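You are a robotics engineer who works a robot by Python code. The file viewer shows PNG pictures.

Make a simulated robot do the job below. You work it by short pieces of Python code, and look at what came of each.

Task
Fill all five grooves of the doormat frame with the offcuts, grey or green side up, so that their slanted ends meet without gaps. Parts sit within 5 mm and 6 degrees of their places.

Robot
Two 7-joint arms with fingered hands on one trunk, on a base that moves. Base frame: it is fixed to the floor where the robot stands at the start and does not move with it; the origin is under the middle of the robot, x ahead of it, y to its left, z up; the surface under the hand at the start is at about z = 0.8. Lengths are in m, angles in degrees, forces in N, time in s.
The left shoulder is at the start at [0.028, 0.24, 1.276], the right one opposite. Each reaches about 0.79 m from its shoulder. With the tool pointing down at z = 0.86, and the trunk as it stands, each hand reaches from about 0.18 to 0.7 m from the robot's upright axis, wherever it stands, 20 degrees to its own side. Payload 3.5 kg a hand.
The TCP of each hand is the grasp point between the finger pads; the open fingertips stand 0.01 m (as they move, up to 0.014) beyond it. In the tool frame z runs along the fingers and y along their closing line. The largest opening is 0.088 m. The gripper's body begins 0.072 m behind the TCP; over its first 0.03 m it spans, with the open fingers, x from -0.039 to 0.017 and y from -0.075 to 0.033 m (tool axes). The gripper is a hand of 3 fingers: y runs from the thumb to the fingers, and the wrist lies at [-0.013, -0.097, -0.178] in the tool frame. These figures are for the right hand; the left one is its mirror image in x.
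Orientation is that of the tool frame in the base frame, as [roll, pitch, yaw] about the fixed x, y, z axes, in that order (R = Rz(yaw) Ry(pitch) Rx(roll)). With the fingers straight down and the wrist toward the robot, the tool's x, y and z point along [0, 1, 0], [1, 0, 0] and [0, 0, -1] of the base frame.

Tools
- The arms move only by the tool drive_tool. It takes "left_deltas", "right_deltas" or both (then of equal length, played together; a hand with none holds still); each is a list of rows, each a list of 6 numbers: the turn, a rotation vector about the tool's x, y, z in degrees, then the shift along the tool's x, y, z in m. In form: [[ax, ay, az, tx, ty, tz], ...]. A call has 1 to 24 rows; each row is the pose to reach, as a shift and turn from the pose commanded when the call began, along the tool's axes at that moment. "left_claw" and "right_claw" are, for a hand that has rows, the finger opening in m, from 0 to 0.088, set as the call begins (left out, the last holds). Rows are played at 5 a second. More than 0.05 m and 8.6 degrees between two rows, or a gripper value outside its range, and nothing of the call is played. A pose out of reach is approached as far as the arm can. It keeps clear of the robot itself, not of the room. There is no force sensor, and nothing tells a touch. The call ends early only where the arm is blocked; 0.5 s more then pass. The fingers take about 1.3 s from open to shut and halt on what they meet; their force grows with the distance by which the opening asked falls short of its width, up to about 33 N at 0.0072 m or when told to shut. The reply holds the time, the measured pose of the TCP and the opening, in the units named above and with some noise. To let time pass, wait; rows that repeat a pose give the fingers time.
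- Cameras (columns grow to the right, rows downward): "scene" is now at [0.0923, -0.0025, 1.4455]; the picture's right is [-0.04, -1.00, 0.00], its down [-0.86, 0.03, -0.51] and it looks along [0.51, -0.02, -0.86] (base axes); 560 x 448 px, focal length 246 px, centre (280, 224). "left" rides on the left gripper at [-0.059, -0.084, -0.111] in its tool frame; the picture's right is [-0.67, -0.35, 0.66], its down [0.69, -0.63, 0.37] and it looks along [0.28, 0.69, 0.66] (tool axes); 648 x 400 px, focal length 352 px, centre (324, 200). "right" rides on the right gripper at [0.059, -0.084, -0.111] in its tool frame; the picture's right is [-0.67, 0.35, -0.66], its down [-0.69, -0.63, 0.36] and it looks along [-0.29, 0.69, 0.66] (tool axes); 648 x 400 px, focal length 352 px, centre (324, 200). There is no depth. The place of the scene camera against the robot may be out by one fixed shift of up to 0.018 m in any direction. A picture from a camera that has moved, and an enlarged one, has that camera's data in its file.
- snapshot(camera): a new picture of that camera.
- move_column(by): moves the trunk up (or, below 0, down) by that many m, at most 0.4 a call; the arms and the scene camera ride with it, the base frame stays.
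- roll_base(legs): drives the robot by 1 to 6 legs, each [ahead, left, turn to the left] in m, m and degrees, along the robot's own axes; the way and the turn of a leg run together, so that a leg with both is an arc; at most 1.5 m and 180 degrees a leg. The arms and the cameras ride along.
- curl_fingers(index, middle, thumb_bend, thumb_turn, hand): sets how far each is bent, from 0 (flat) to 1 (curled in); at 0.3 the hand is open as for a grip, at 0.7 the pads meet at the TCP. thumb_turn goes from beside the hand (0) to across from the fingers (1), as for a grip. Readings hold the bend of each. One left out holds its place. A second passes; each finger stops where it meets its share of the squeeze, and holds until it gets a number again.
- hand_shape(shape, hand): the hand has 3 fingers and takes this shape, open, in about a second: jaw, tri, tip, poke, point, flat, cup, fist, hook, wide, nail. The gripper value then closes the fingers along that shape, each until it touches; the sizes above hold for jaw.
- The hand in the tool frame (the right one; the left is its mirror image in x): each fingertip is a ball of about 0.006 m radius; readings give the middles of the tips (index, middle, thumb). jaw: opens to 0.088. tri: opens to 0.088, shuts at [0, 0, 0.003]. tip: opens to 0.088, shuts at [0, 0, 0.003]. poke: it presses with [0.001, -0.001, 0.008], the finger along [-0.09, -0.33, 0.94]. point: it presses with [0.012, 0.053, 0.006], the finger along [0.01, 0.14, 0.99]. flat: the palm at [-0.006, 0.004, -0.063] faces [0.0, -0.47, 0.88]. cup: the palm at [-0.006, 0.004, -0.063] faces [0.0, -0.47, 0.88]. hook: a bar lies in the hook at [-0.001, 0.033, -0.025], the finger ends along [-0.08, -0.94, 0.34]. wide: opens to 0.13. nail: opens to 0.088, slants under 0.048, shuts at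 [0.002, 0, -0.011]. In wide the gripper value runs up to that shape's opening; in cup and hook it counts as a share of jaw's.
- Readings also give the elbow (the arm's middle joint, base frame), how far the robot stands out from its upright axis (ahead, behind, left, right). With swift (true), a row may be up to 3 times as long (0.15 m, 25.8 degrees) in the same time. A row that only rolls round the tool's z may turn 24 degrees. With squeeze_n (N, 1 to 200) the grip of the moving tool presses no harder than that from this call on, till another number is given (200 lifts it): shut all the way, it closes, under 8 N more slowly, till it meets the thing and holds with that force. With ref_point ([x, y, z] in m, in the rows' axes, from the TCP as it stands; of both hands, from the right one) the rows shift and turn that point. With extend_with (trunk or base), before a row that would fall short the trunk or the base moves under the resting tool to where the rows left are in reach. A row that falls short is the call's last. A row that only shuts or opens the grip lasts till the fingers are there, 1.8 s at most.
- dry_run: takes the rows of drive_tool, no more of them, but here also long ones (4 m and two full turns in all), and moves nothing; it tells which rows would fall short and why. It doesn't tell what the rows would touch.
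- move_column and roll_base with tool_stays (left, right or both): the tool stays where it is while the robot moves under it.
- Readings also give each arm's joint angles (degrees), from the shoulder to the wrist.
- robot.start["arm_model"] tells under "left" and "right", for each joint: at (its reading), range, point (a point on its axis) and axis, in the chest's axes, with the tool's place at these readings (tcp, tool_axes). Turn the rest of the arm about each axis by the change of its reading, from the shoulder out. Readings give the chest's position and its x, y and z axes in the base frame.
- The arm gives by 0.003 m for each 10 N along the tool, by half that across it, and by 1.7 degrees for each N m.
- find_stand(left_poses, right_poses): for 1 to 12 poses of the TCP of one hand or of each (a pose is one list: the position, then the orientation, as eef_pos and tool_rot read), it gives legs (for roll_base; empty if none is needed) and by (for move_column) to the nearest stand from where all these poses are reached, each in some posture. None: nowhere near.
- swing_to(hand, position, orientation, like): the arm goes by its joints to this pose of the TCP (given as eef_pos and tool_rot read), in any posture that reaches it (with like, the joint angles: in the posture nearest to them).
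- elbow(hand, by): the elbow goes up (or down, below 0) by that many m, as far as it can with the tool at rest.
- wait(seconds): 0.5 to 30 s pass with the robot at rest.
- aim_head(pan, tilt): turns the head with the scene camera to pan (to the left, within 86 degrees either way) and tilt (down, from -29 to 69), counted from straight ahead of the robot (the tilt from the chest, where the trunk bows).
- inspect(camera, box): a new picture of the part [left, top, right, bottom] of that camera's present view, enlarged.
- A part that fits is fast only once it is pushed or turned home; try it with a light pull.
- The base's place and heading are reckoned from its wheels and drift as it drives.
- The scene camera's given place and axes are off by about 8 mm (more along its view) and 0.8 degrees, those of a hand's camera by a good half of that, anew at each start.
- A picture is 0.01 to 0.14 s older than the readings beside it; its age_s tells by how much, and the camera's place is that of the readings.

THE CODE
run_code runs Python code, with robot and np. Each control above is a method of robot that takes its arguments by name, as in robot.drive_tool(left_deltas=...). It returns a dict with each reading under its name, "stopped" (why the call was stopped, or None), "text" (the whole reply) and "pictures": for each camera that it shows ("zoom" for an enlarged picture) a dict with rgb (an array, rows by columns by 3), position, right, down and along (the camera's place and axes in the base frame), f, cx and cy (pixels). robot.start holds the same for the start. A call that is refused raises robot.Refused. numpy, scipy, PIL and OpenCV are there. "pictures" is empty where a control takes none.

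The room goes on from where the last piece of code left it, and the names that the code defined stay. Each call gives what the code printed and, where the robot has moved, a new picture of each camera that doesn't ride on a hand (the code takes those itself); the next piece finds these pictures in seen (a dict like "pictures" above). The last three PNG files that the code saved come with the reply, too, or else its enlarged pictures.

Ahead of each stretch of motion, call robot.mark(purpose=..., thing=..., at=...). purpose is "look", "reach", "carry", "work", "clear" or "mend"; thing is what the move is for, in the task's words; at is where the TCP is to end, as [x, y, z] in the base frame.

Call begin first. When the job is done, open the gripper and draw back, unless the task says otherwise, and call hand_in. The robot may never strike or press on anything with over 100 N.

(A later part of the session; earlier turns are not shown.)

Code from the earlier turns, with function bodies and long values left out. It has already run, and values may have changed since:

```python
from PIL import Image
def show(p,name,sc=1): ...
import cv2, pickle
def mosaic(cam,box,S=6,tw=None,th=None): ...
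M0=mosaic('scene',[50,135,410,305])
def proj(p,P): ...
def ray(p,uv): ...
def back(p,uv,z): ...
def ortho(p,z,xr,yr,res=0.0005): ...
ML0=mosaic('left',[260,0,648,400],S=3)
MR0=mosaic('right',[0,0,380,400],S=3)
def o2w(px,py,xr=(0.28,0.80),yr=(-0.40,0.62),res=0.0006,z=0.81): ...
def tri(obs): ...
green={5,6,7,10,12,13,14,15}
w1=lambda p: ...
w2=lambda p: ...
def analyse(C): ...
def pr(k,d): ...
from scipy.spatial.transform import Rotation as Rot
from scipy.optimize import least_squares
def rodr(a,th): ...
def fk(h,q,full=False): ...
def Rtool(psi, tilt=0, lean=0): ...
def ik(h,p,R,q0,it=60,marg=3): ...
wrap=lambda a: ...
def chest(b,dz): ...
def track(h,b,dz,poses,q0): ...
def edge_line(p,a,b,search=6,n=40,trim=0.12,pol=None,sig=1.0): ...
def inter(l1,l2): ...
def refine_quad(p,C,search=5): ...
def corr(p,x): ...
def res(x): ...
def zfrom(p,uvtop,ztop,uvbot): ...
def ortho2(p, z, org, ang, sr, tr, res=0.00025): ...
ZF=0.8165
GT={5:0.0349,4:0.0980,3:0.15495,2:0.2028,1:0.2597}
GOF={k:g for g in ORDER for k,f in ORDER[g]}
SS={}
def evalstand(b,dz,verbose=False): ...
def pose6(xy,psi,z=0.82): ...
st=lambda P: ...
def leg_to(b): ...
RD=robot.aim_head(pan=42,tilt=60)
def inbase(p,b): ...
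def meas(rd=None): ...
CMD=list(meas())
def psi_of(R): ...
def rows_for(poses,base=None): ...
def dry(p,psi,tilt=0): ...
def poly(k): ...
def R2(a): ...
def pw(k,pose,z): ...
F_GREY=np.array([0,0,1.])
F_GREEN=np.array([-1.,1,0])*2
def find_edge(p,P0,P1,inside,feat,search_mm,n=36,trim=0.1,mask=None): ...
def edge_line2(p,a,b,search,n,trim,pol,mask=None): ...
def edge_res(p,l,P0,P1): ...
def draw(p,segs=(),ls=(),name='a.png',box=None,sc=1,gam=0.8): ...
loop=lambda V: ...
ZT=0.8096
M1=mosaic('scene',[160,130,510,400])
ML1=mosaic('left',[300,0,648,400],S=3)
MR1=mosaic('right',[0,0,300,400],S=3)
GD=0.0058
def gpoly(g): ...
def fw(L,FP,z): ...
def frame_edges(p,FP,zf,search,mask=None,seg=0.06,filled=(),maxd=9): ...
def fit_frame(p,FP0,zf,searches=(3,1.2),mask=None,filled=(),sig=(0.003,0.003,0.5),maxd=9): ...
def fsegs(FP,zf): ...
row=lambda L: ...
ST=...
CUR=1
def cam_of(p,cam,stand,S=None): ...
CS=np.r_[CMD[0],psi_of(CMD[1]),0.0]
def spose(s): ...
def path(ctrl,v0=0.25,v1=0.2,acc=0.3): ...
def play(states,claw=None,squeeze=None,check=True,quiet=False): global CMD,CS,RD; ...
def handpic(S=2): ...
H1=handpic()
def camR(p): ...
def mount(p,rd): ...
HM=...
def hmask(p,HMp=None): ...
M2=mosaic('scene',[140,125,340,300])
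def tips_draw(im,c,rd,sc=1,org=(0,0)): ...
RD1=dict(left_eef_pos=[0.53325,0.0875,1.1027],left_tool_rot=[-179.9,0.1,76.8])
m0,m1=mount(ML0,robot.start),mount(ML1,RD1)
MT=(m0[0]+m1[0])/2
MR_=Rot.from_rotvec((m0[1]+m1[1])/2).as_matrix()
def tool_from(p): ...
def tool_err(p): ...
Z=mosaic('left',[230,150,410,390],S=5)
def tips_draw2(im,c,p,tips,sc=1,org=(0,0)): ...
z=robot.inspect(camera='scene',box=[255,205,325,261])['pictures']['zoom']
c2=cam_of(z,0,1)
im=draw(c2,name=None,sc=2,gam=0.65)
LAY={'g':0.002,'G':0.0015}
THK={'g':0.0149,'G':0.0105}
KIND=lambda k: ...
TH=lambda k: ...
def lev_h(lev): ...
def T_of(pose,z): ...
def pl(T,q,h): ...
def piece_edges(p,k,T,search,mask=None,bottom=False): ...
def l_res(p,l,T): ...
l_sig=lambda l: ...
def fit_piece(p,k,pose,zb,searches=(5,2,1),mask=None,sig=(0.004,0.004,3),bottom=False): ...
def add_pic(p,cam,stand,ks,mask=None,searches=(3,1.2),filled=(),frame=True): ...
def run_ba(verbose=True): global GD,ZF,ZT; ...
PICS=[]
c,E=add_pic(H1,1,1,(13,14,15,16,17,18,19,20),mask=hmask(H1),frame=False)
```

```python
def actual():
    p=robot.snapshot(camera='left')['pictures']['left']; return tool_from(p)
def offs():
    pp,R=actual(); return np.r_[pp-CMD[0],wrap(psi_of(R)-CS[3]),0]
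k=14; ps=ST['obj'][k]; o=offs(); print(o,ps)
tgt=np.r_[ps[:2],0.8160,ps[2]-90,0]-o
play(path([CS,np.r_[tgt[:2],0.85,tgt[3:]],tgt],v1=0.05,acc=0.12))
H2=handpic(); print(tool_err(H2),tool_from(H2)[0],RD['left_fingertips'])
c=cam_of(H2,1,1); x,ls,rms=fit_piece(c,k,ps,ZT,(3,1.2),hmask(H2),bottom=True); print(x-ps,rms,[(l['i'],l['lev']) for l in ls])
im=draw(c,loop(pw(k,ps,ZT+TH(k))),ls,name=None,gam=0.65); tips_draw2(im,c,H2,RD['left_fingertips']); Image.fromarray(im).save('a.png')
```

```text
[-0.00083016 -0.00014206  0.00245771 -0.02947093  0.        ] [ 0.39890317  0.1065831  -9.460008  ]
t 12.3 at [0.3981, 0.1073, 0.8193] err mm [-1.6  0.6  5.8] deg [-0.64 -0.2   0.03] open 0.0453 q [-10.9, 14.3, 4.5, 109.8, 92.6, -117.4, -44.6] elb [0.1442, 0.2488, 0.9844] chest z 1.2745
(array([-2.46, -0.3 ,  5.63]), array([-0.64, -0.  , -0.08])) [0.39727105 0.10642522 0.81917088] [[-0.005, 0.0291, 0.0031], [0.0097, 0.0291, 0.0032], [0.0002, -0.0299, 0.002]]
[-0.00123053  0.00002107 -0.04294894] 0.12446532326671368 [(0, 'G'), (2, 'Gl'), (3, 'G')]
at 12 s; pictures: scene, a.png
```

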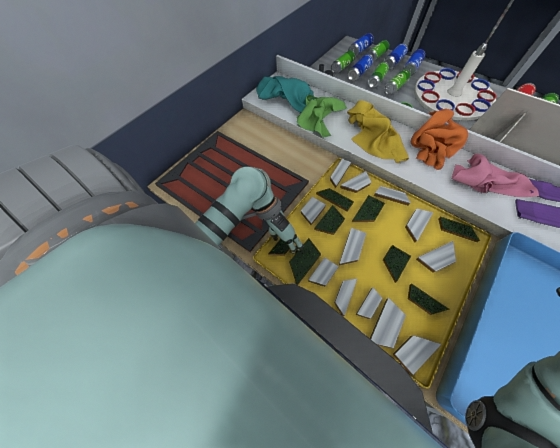

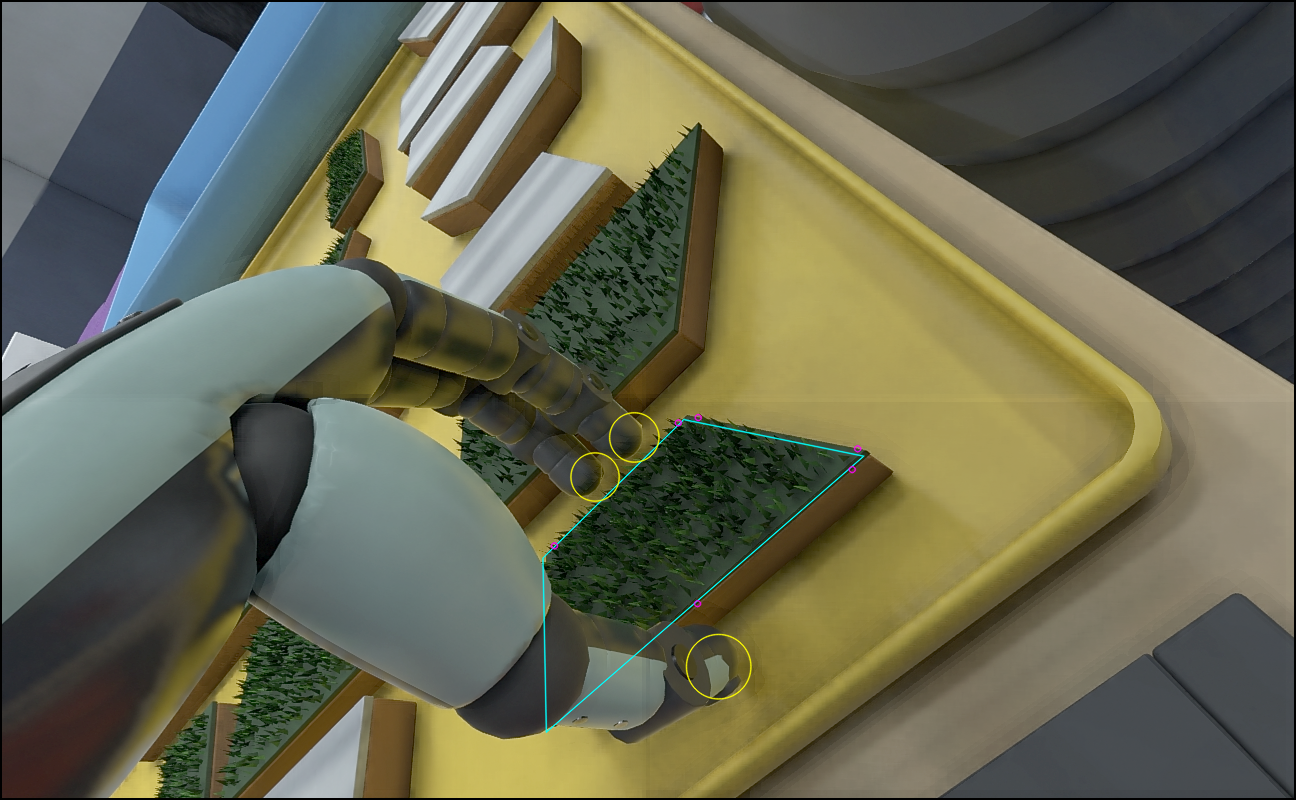

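```python
for j in (14,15,16,17,18,19):
    for H in (H1,H2):
        x,ls,rms=fit_piece(cam_of(H,1,1),j,ST['obj'][j],ZT,(3,1.2),hmask(H),bottom=True); print(j,np.round((x-ST['obj'][j])*[1e3,1e3,1],2),round(rms,2),[(l['i'],l['lev']) for l in ls])
z=robot.inspect(camera='scene',box=[265,220,325,268])['pictures']['zoom']; c2=cam_of(z,0,1)
im=draw(c2,loop(pw(14,ST['obj'][14],ZT+TH(14)))+loop(pw(15,ST['obj'][15],ZT+TH(15))),name=None,sc=2,gam=0.65); tips_draw2(im,c2,H2,RD['left_fingertips'],2); Image.fromarray(im).save('b.png')
z=robot.inspect(camera='left',box=[240,160,402,260])['pictures']['zoom']; draw(z,sc=2,gam=0.5)
z=robot.snapshot(camera='right')['pictures']['right']; print(proj(z,CMD[0]))
```

```text
14 [ 0.18 -0.02 -0.01] 0.1 [(0, 'G'), (2, 'Gl'), (2, 'b'), (3, 'G')]
14 [-1.23  0.02 -0.04] 0.12 [(0, 'G'), (2, 'Gl'), (3, 'G')]
15 [-0.22  0.11  0.08] 0.15 [(0, 'G'), (1, 'G'), (2, 'Gl'), (2, 'b'), (3, 'Gl'), (3, 'b')]
15 [-2.2  -2.91 -1.06] 0.35 [(0, 'G'), (2, 'Gl'), (2, 'b'), (3, 'Gl'), (3, 'b')]
16 [0.1  0.18 0.17] 0.21 [(0, 'b'), (1, 'g'), (2, 'g')]
16 [-0.73 -2.42  0.38] 0.2 [(1, 'g')]
17 [-0.72 -1.64  0.46] 0.65 [(1, 'gl'), (1, 'b'), (3, 'gl')]
17 [-0.69  0.38  0.11] 0.48 [(1, 'b'), (2, 'g'), (3, 'gl')]
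18 [-0.41  0.81  0.08] 0.26 [(0, 'g'), (1, 'g'), (3, 'g')]
18 [-1.67  0.84  0.01] 0.41 [(0, 'g'), (1, 'g'), (3, 'g')]
19 [-0.37  0.99  0.35] 0.35 [(0, 'g'), (1, 'g'), (3, 'g')]
19 [-3.19 -1.38 -0.64] 0.01 [(1, 'g')]
[-1803.45010281   -55.99009565]
at 12 s; pictures: b.png, a.png
```

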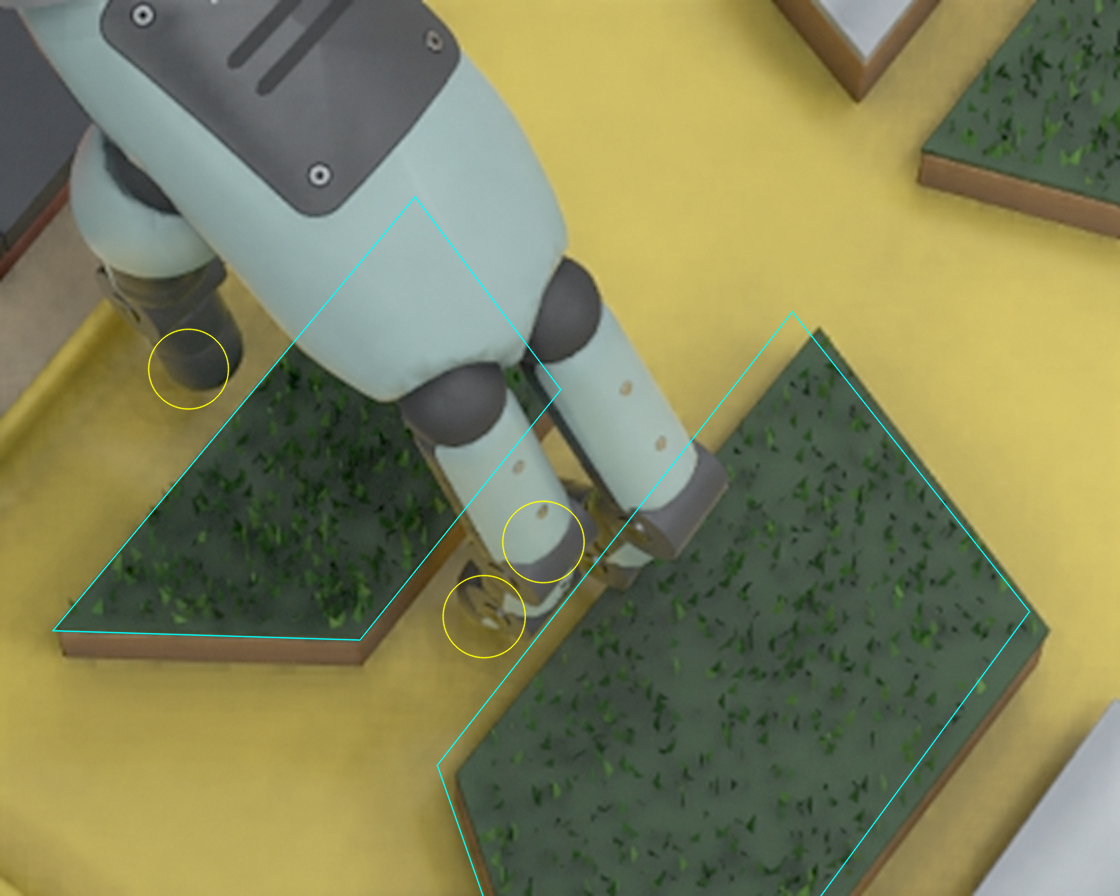

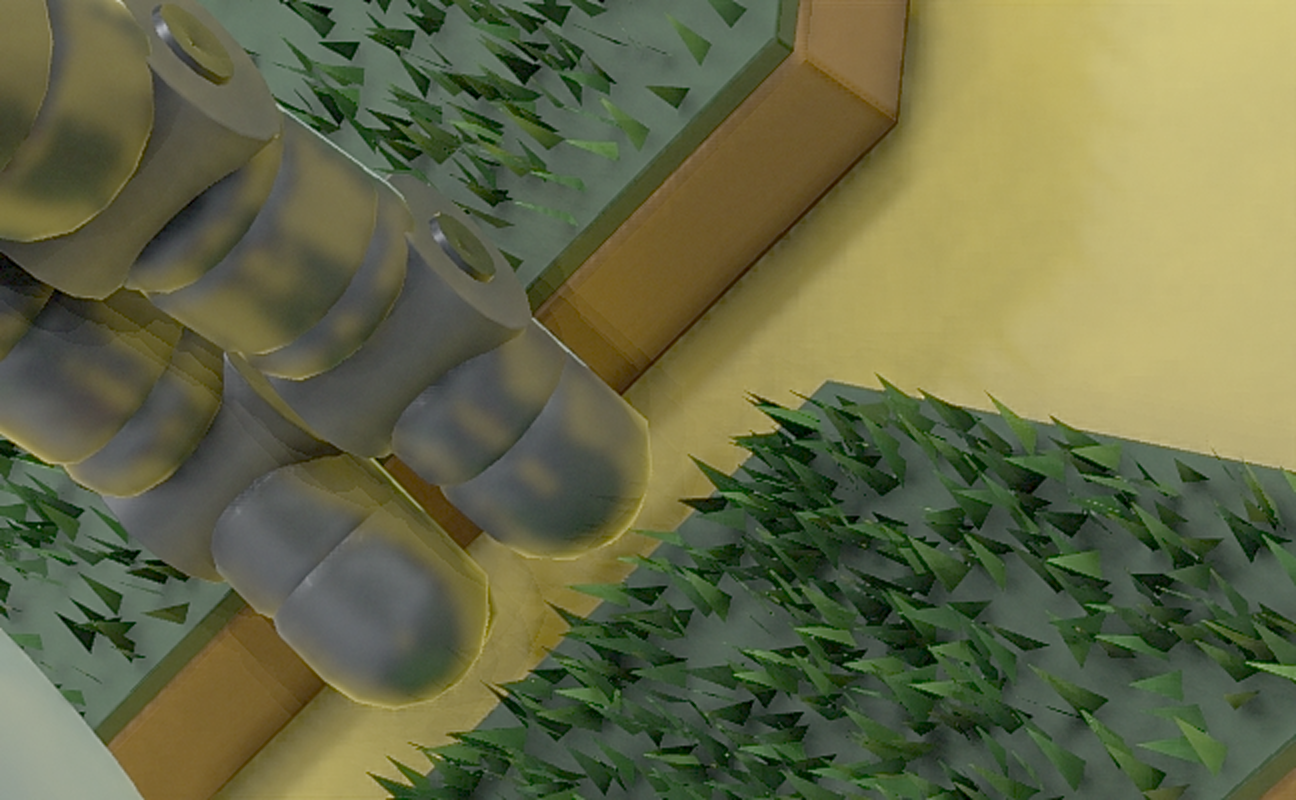

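```python
def resect(p,c,E,objs,sig=(0.003,0.006)):
    def f(d):
        cc=corr(c,d); r=[]
        for l in E:
            if l['obj']==0: r.append(edge_res(cc,l,*fw([l['q0'],l['q1']],objs[0],ZF-(GD if l['lev']=='f' else 0)))/np.hypot(.08,.35/l['ppm']))
            else: r.append(l_res(cc,l,T_of(objs[l['obj']],ZT))/np.hypot(l_sig(l)*.7,.35/l['ppm']))
        return np.r_[np.concatenate(r),d[:3]/sig[0],d[3:]/sig[1]]
    s=least_squares(f,np.zeros(6),loss='cauchy',f_scale=2,x_scale=1e-3); return corr(c,s.x),s
c=cam_of(H2,1,1); E=[]
for j in (13,14,16,17,18,19):
    x,ls,rms=fit_piece(c,j,ST['obj'][j],ZT,(3,1.5),hmask(H2),bottom=True); E+=[dict(l,obj=j) for l in ls]
cc,s=resect(H2,c,E,ST['obj']); print((cc['position']-c['position'])*1e3,np.degrees(camR(c)@s.x[3:]),np.round(s.fun,1))
zs=robot.inspect(camera='scene',box=[265,220,325,268])['pictures']['zoom']; c2=cam_of(zs,0,1)
X,e_=tri([(cc,np.array([706,655.])),(c2,np.array([205,352.])/2)]); pp,R=tool_from(H2)
print('thumb',X,e_,'above tray',X[2]-ZT,'in tool',R.T@(X-pp))
draw(cc,sum([loop(pw(j,ST['obj'][j],ZT+TH(j)))+loop(pw(j,ST['obj'][j],ZT)) for j in (14,16,17,18,19)],[]),E,box=(300,0,1000,800),sc=1.6)
```

```text
[0.76743037 0.05359495 0.11903377] [-0.00915196 -0.14241218  0.08504258] [-0.1  0.5 -0.   0.  -0.2 -0.9 -0.2  0.3  4.6  0.2 -0.1  0.1  0.3  0.1 -0.4  0.1  1.   0.4 -0.1  0.7  2.   1.9  0.9  0.8  0.1 -0.1  0.3  0.4 -1.3 -0.1 -0.2  0.2  0.  -0.3 -0.3  0.1]
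thumb [0.40402098 0.13400253 0.81973063] [array([-3.3,  3. ]), array([-0.9,  2.5])] above tray 0.011511518305010404 in tool [ 0.00210418 -0.02830551 -0.000868  ]
at 12 s; pictures: a.png
```

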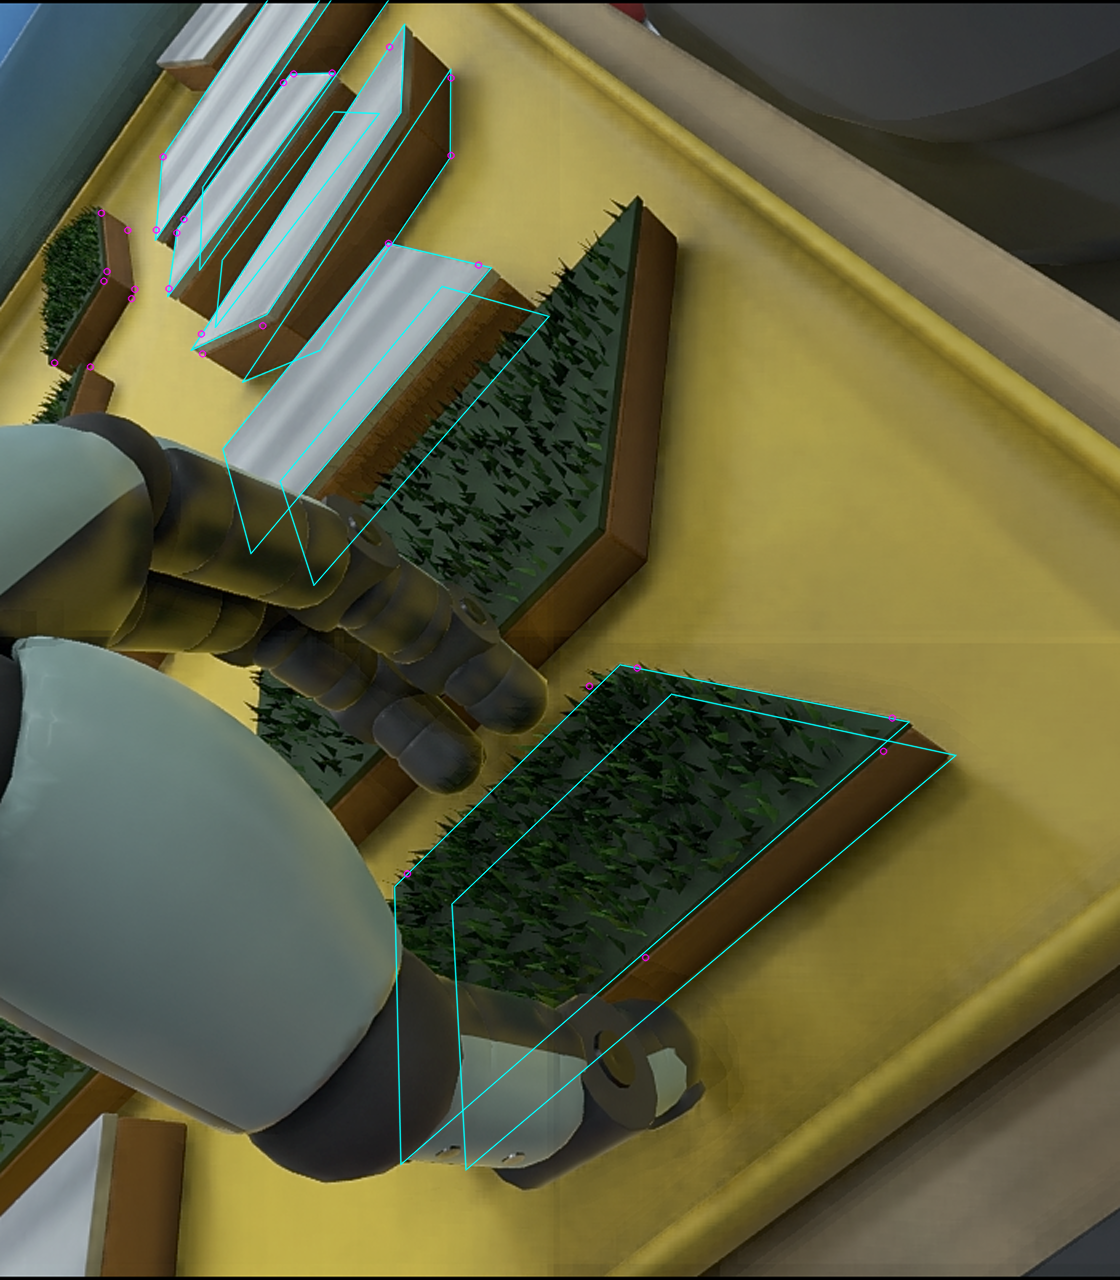

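```python
play([CS.copy()],claw=0.040)
H3=handpic(); print(tool_err(H3),tool_from(H3)[0],RD['left_fingertips'])
c=cam_of(H3,1,1); E=[]
for j in (13,14,16,17,18,19):
    x,ls,rms=fit_piece(c,j,ST['obj'][j],ZT,(3,1.5),hmask(H3),bottom=True); E+=[dict(l,obj=j) for l in ls]
cc,s=resect(H3,c,E,ST['obj']); print((cc['position']-c['position'])*1e3,np.degrees(camR(c)@s.x[3:]))
im=draw(cc,loop(pw(14,ST['obj'][14],ZT+TH(14))),name=None,gam=0.6); tips_draw2(im,cc,H3,RD['left_fingertips']); Image.fromarray(im).save('a.png')
```

```text
t 13.2 at [0.3982, 0.1072, 0.8192] err mm [-1.5  0.5  5.7] deg [-0.74 -0.18  0.03] open 0.0401 q [-11.0, 14.3, 4.6, 109.8, 92.7, -117.4, -44.7] elb [0.1442, 0.2488, 0.9844] chest z 1.2745
(array([-1.13,  0.78,  5.53]), array([-0.74, -0.06, -0.11])) [0.39860771 0.10750983 0.81906824] [[-0.0045, 0.026, 0.0033], [0.0087, 0.0247, 0.0034], [-0.0009, -0.0284, 0.002]]
[-0.99952215 -0.73593871 -1.24478574] [-0.1993583  -0.12311846  0.21070377]
at 13 s; pictures: scene, a.png
```

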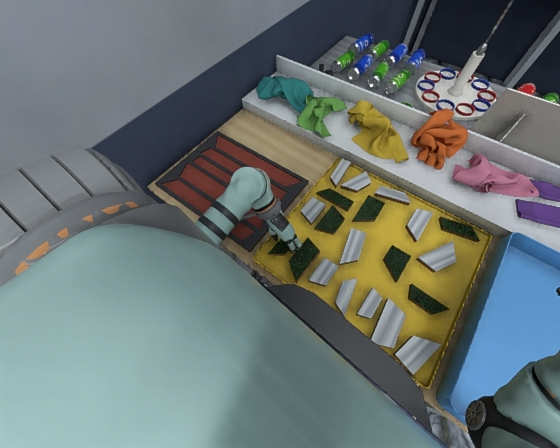

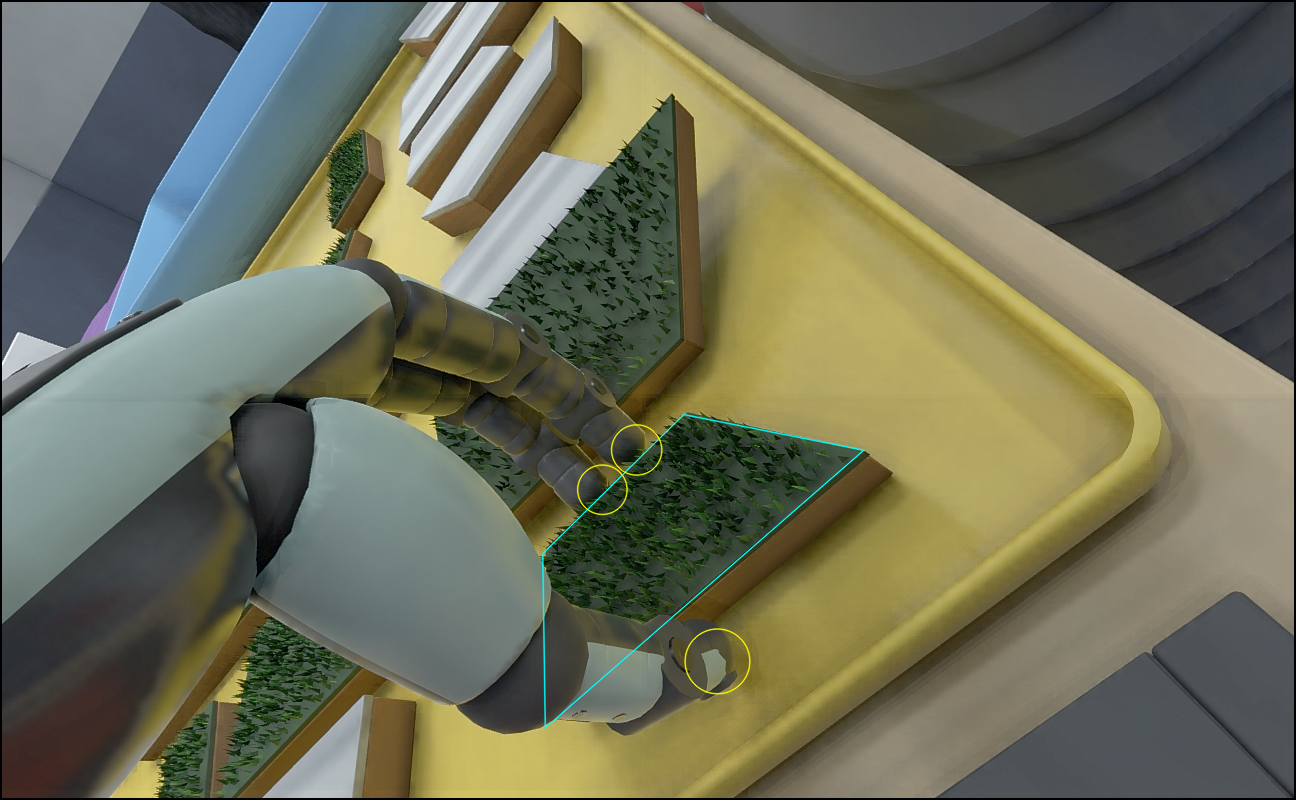

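```python
robot.mark(purpose='mend',thing='green offcut',at=[0.399,0.107,0.819])
s0=CS.copy(); up=s0+[0,0.0,0.012,0,0]
play([s0+[0,0,0.004,0,0],s0+[0,0,0.009,0,0],up])
def hp(S=2,box=None):
    p=mosaic('left',box or [0,0,648,400],S=S); return rdcam(p,RD)
def rdcam(p,rd):
    pp,R=meas(rd); B=R@MR_; p=dict(p); p['position']=pp+R@MT; p['right'],p['down'],p['along']=B.T.copy(); p['tool']=(pp,R); return p
H4=hp(); c=cam_of(H4,1,1)
for j in (14,15):
    x,ls,rms=fit_piece(c,j,ST['obj'][j]+([-0.001,-0.003,0] if j==15 else 0),ZT,(3,1.5),hmask(H4),bottom=True); print(j,np.round((x-ST['obj'][j])*[1e3,1e3,1],2),rms,len(ls))
print(RD['left_fingertips'])
im=draw(c,loop(pw(14,ST['obj'][14],ZT+TH(14)))+loop(pw(15,x,ZT+TH(15))),name=None,gam=0.6); tips_draw2(im,c,H4,RD['left_fingertips']); Image.fromarray(im).save('a.png')
```

```text
t 14.4 at [0.3987, 0.1064, 0.8272] err mm [-1.  -0.3  1.7] deg [-0.02 -0.1   0.03] open 0.0404 q [-10.9, 15.6, 3.9, 111.7, 93.7, -118.2, -41.9] elb [0.1449, 0.254, 0.9829] chest z 1.2756
14 [-0.17 -1.27 -1.14] 0.036384579833992514 3
15 [-0.79 -2.6  -1.68] 0.21565557373719377 5
[[-0.0045, 0.026, 0.0033], [0.0087, 0.0263, 0.0028], [0.0004, -0.0273, 0.0016]]
at 14 s; pictures: scene, a.png
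```

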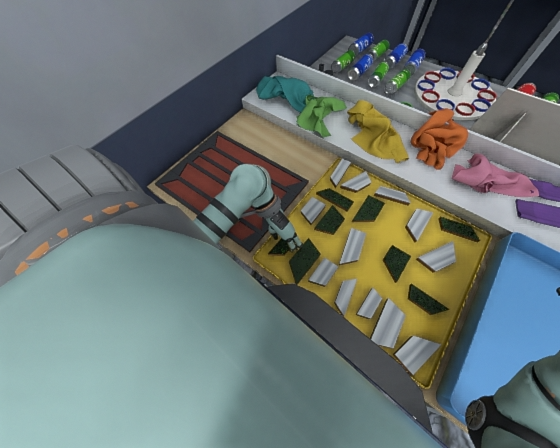

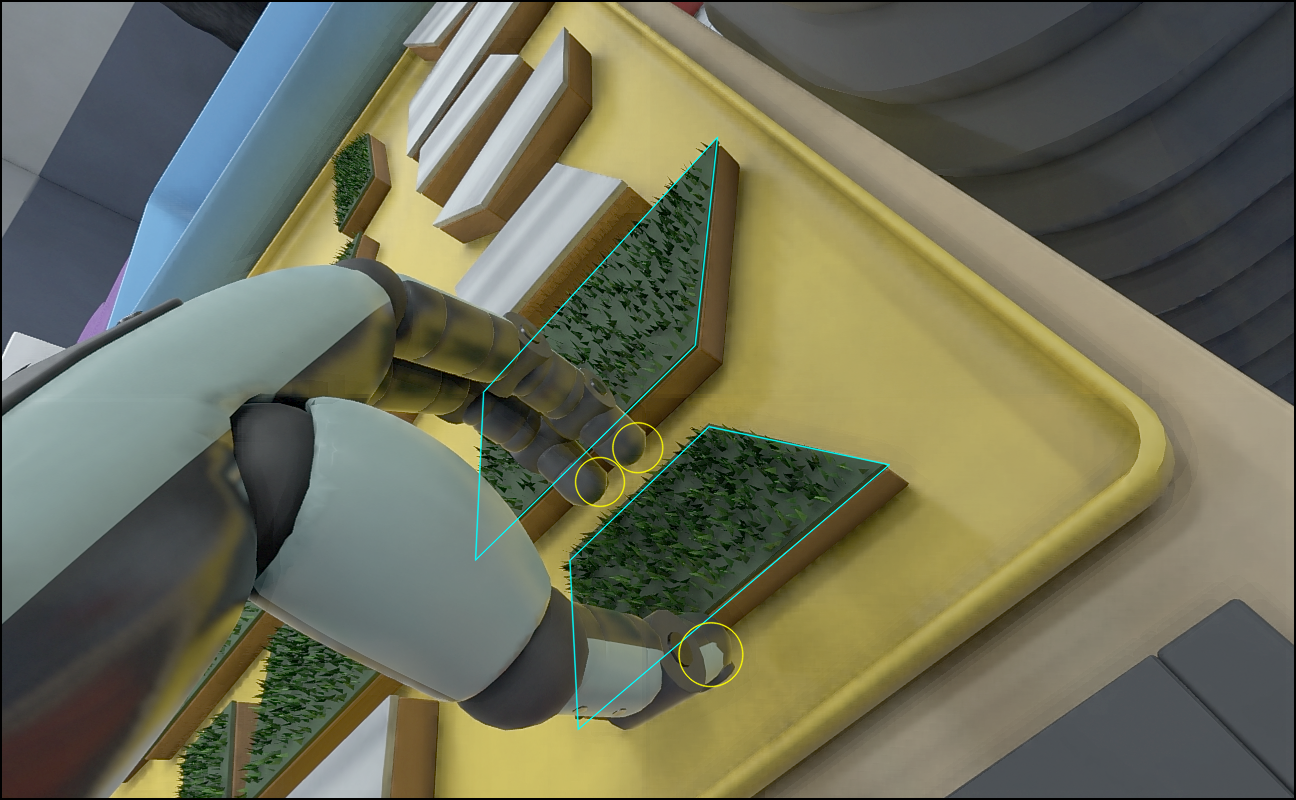

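```python
s1=CS.copy()
play([s1+[0,0.0005,-0.005,0,0],s1+[0,0.0005,-0.009,0,0],s1+[0,0.0005,-0.0115,0,0]])
H5=hp(); c=cam_of(H5,1,1)
for j in (14,15):
    x,ls,rms=fit_piece(c,j,ST['obj'][j]+([-0.001,-0.003,-1.5] if j==15 else 0),ZT,(2,1.),hmask(H5),bottom=True); print(j,np.round((x-ST['obj'][j])*[1e3,1e3,1],2),rms,[(l['i'],l['lev']) for l in ls])
print(RD['left_fingertips'],CS)
im=draw(c,loop(pw(14,ST['obj'][14],ZT+TH(14)))+loop(pw(15,x,ZT+TH(15))),name=None,gam=0.6); tips_draw2(im,c,H5,RD['left_fingertips']); Image.fromarray(im).save('a.png')
```

```text
t 15.4 at [0.3985, 0.1072, 0.8168] err mm [-1.2 -0.   2.8] deg [0.   0.   0.03] open 0.0408 q [-10.9, 14.7, 4.2, 109.6, 92.1, -117.0, -44.7] elb [0.1421, 0.2464, 0.9863] chest z 1.2756
14 [-0.59 -1.4  -1.16] 0.1250841315615829 [(0, 'G'), (2, 'Gl'), (3, 'G')]
15 [-1.48 -4.01 -1.87] 0.27245164759234763 [(0, 'G'), (2, 'Gl'), (2, 'b'), (3, 'Gl'), (3, 'b')]
[[-0.0045, 0.026, 0.0033], [0.0087, 0.0263, 0.0028], [0.0004, -0.0273, 0.0016]] [  0.39973333   0.10722516   0.81404229 -99.43053707   0.        ]
at 15 s; pictures: scene, a.png
```

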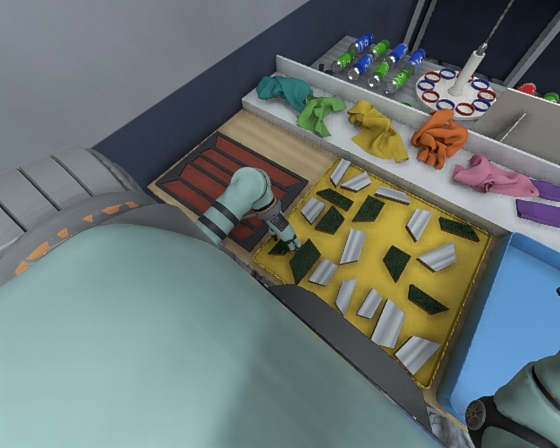

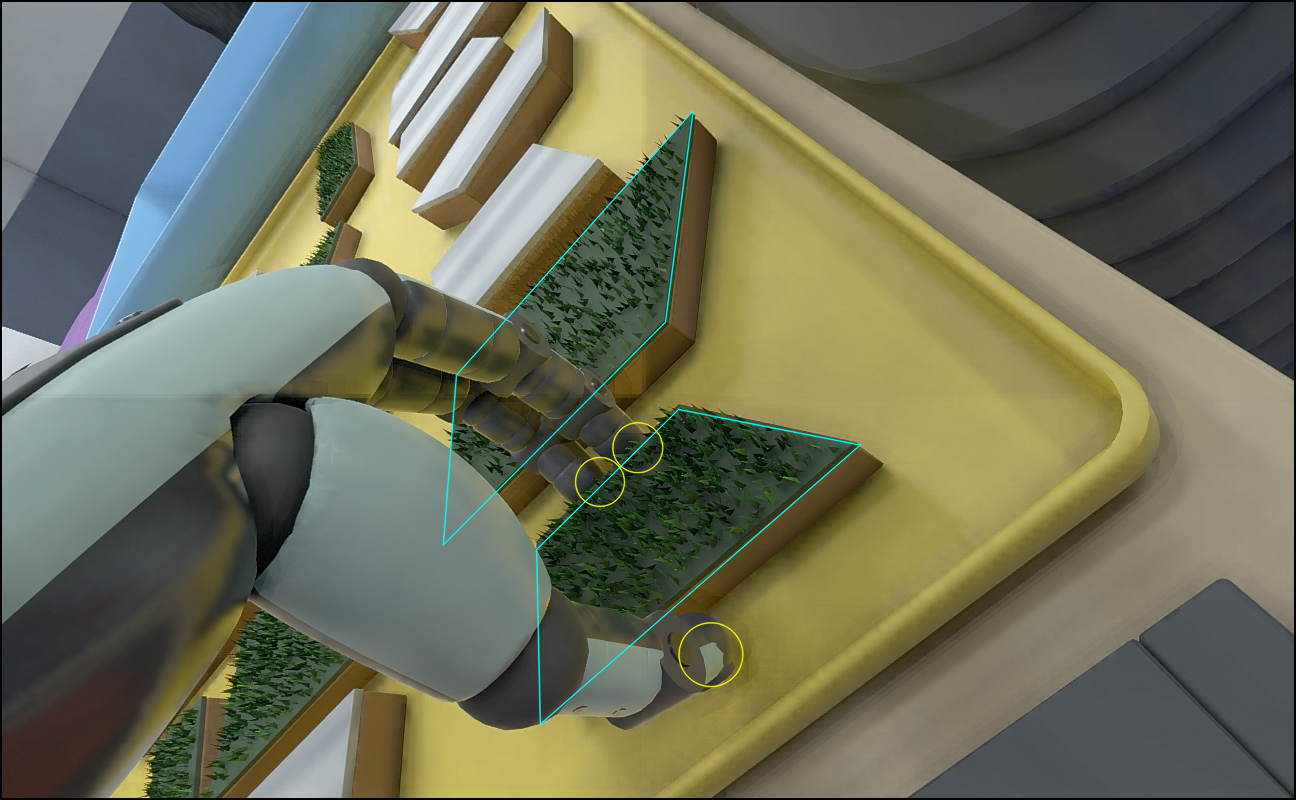

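```python
z=robot.inspect(camera='scene',box=[255,215,348,289])['pictures']['zoom']; c2=cam_of(z,0,1)
for j in (14,15,16,10):
    x,ls,rms=fit_piece(c2,j,ST['obj'][j]+([-0.001,-0.003,-1.5] if j==15 else 0),ZT,(2,1.)); print(j,np.round((x-ST['obj'][j])*[1e3,1e3,1],2),rms,[(l['i'],l['lev']) for l in ls])
im=draw(c2,loop(pw(14,ST['obj'][14],ZT+TH(14)))+loop(pw(15,ST['obj'][15],ZT+TH(15))),name=None,sc=2.5,gam=0.65); tips_draw2(im,c2,H5,RD['left_fingertips'],2.5); Image.fromarray(im).save('b.png')
for H in (H4,H5):
    c=cam_of(H,1,1); E=[]
    for j in (13,16,17,18,19,20):
        x,ls,rms=fit_piece(c,j,ST['obj'][j],ZT,(3,1.5),hmask(H),bottom=True); E+=[dict(l,obj=j) for l in ls]
    cc,s=resect(H,c,E,ST['obj'],sig=(0.001,0.002)); print((cc['position']-c['position'])*1e3,np.degrees(camR(c)@s.x[3:]))
Z=hp(5,[230,150,410,390]); draw(Z,gam=0.5)
```

```text
14 [ 0.37 -0.6  -1.26] 0.039687400822582056 [(2, 'G'), (3, 'Gl')]
15 [-0.54 -3.34 -1.85] 0.18060023523430924 [(0, 'Gl'), (1, 'G'), (2, 'G'), (3, 'Gl')]
16 [0.2  0.06 0.02] 0.2346599019010612 [(0, 'g'), (1, 'gl'), (2, 'g'), (3, 'g')]
10 [0.42 0.23 0.01] 0.19121416729871904 [(0, 'G'), (1, 'Gl'), (2, 'Gl'), (3, 'G')]
[-0.75672281  5.46048113  0.11400047] [-0.24091345 -0.01081311  0.02415622]
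[ 0.27034814 -0.12458758 -0.15797844] [-0.07088778 -0.03711871 -0.01646601]
at 15 s; pictures: b.png, a.png
```

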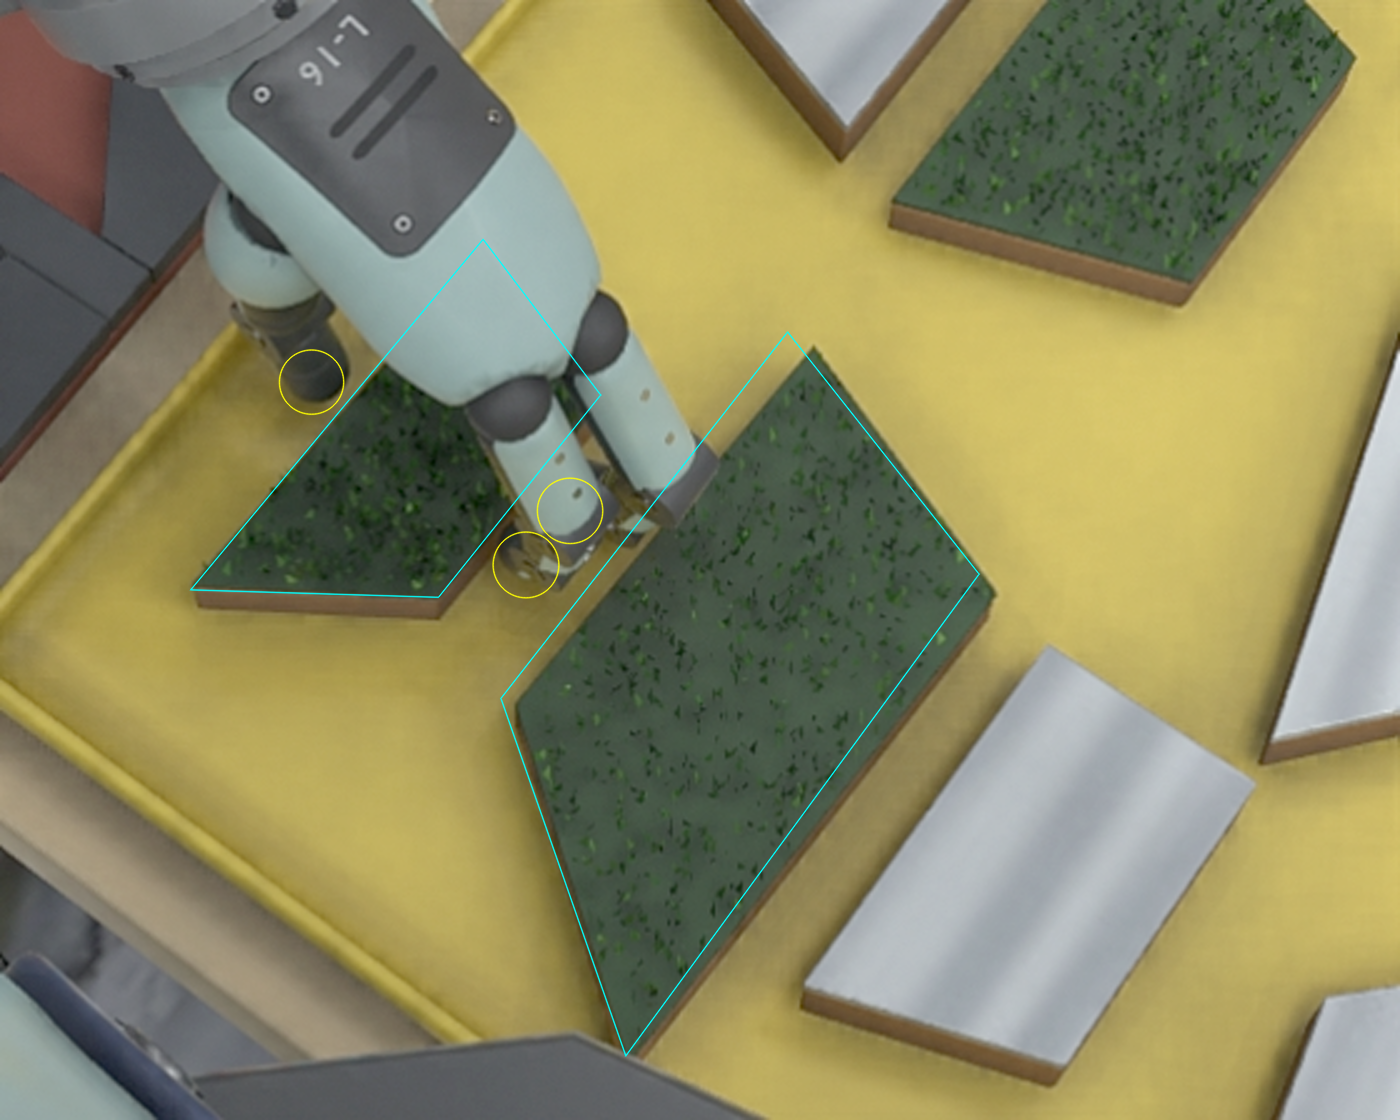

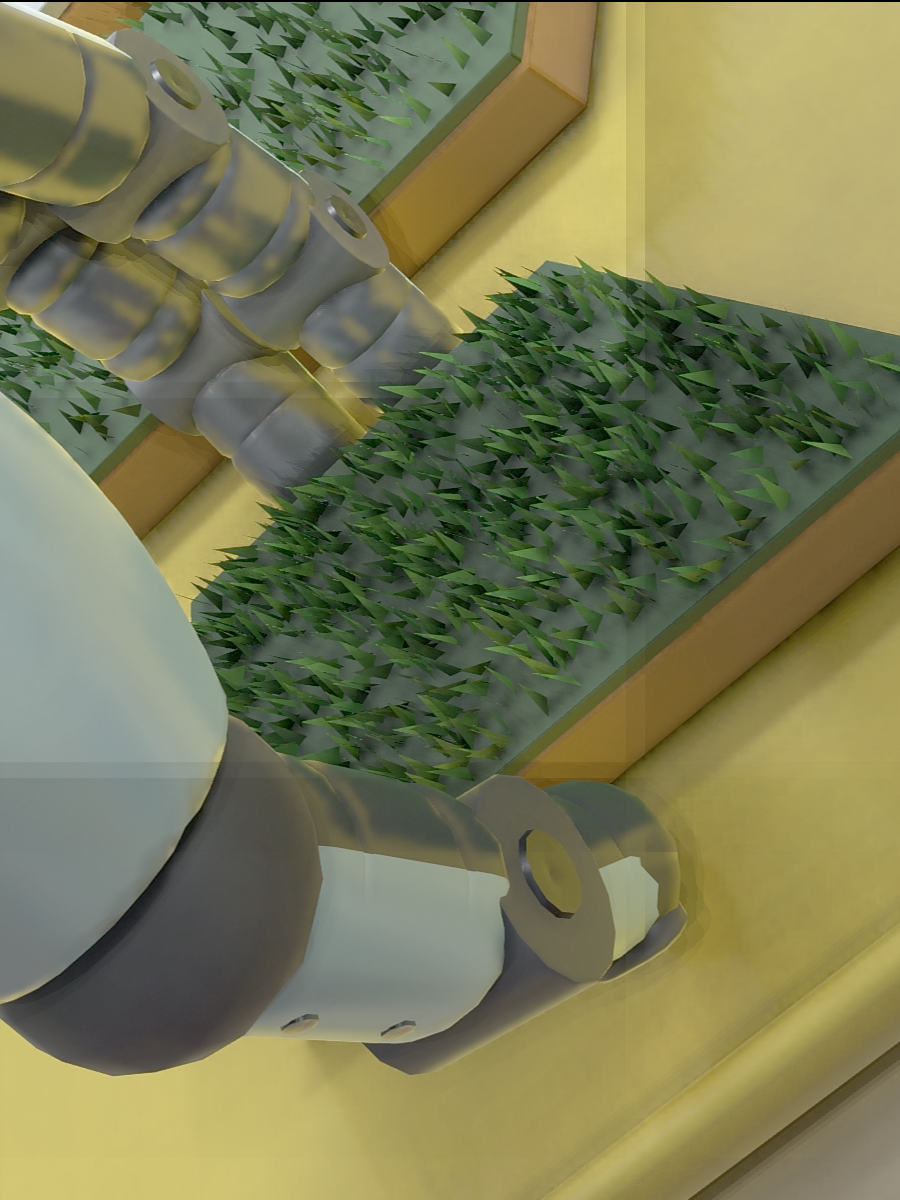

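```python
play([CS+[0,0,0.001,0,0],CS+[0,0,0.001,0,0]],claw=0.0,squeeze=10)
print(RD['left_fingertips'],RD['left_bend'])
H6=hp(3,[200,120,520,400]); c=cam_of(H6,1,1)
x,ls,rms=fit_piece(c,14,ST['obj'][14]+[0,-0.001,-1],ZT,(3,1.2),hmask(H6),bottom=True); print(np.round((x-ST['obj'][14])*[1e3,1e3,1],2),rms,[(l['i'],l['lev']) for l in ls])
im=draw(c,loop(pw(14,x,ZT+TH(14)))+loop(pw(14,x,ZT)),ls,name=None,gam=0.6); tips_draw2(im,c,H6,RD['left_fingertips']); Image.fromarray(im).save('a.png')
```

```text
t 16.3 at [0.3987, 0.107, 0.8167] err mm [-1.  -0.2  1.7] deg [0.   0.   0.03] open 0.0332 q [-10.9, 14.7, 4.1, 109.6, 92.1, -116.9, -44.7] elb [0.1445, 0.2485, 0.9861] chest z 1.2756
[[-0.0054, 0.0221, 0.0036], [0.0093, 0.0215, 0.0026], [-0.0005, -0.0225, 0.002]] [0.56, 0.55, 0.55, 1.0]
[-0.61 -0.39 -0.21] 0.12698805620394318 [(0, 'G'), (2, 'Gl'), (3, 'G')]
at 16 s; pictures: scene, a.png
```

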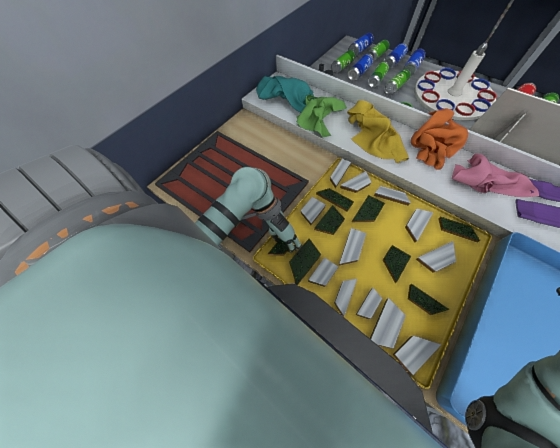

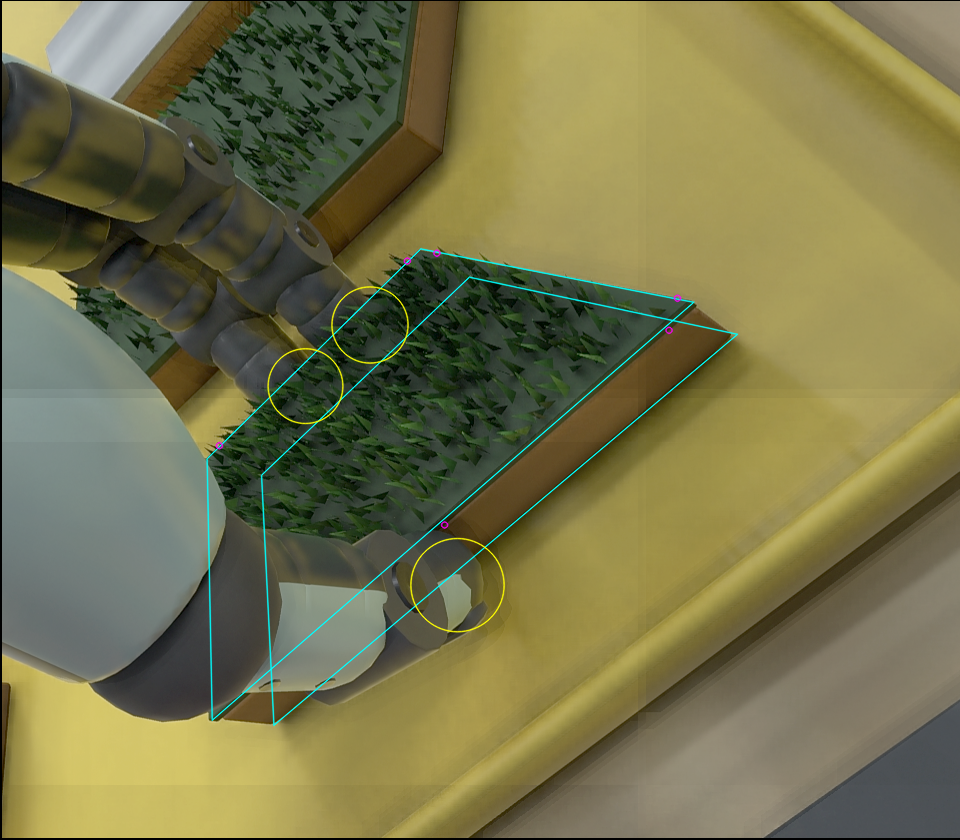

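```python
def inhand(T,tool): pp,R=tool; return R.T@(T[0]-pp),R.T@T[1]
def world(Th,tool): pp,R=tool; return pp+R@Th[0],R@Th[1]
TH_=inhand(T_of(x,ZT),H6['tool']); print(TH_[0],np.degrees(Rot.from_matrix(TH_[1]@np.diag([1,-1,-1])).as_rotvec()))
def target_pose(k,FPx=None,ds=0):
    FPx=ST['obj'][0] if FPx is None else FPx
    return np.r_[fw([SS[k]+ds,-GT[GOF[k]]],FPx,0)[0,:2],FPx[2]]
def state_for(Th,pose,zb,tilt=0):
    # tool state that puts the held piece at pose (x,y,angle) with its underside at zb
    psi=pose[2]-90
    for _ in range(3):
        Rw=Rtool(psi,tilt)@Th[1]; psi+=wrap(pose[2]-np.degrees(np.arctan2(Rw[1,0],Rw[0,0])))
    return np.r_[np.r_[pose[:2],zb]-Rtool(psi,tilt)@Th[0],wrap(psi),tilt]
def offs():
    pp,R=meas(); return np.r_[pp-CMD[0],wrap(psi_of(R)-CS[3]),0]
ST['obj'][15]+=[-0.0007,-0.0034,-1.85]
OFF=np.array([-0.001,-0.0002,0.0023,0,0])
k=14; tp=target_pose(k,ds=-0.0002); hov=state_for(TH_,tp,ZF+0.007); print(hov)
robot.mark(purpose='carry',thing='green offcut',at=[float(v) for v in hov[:3]-[0,0,0.01]])
tgt=hov-OFF
pth=path([CS,np.r_[CS[:2],0.885,CS[3:]],np.r_[tgt[:2],0.885,tgt[3:]],tgt],v0=0.1,v1=0.08,acc=0.25); print(len(pth))
play(pth)
H7=hp(); c=cam_of(H7,1,1); T=world(TH_,H7['tool'])
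draw(c,fsegs(ST['obj'][0],ZF)+loop(pl(T,poly(k),TH(k)))+loop(pl(T,poly(k),0)),gam=0.6)
```

```text
[-0.00026755  0.00086315  0.00848089] [ 0.         -0.          0.27069342]
[ 0.58867842  0.48587362  0.8313656  -8.07880111  0.        ]
16
t 20.1 at [0.5902, 0.4872, 0.8308] err mm [0.5 1.1 1.7] deg [ 0.13  0.18 -0.02] open 0.0324 q [10.3, 35.2, 45.9, 56.2, 67.0, -75.2, -31.8] elb [0.2742, 0.3338, 1.0434] chest z 1.2762
at 20 s; pictures: scene, a.png
```

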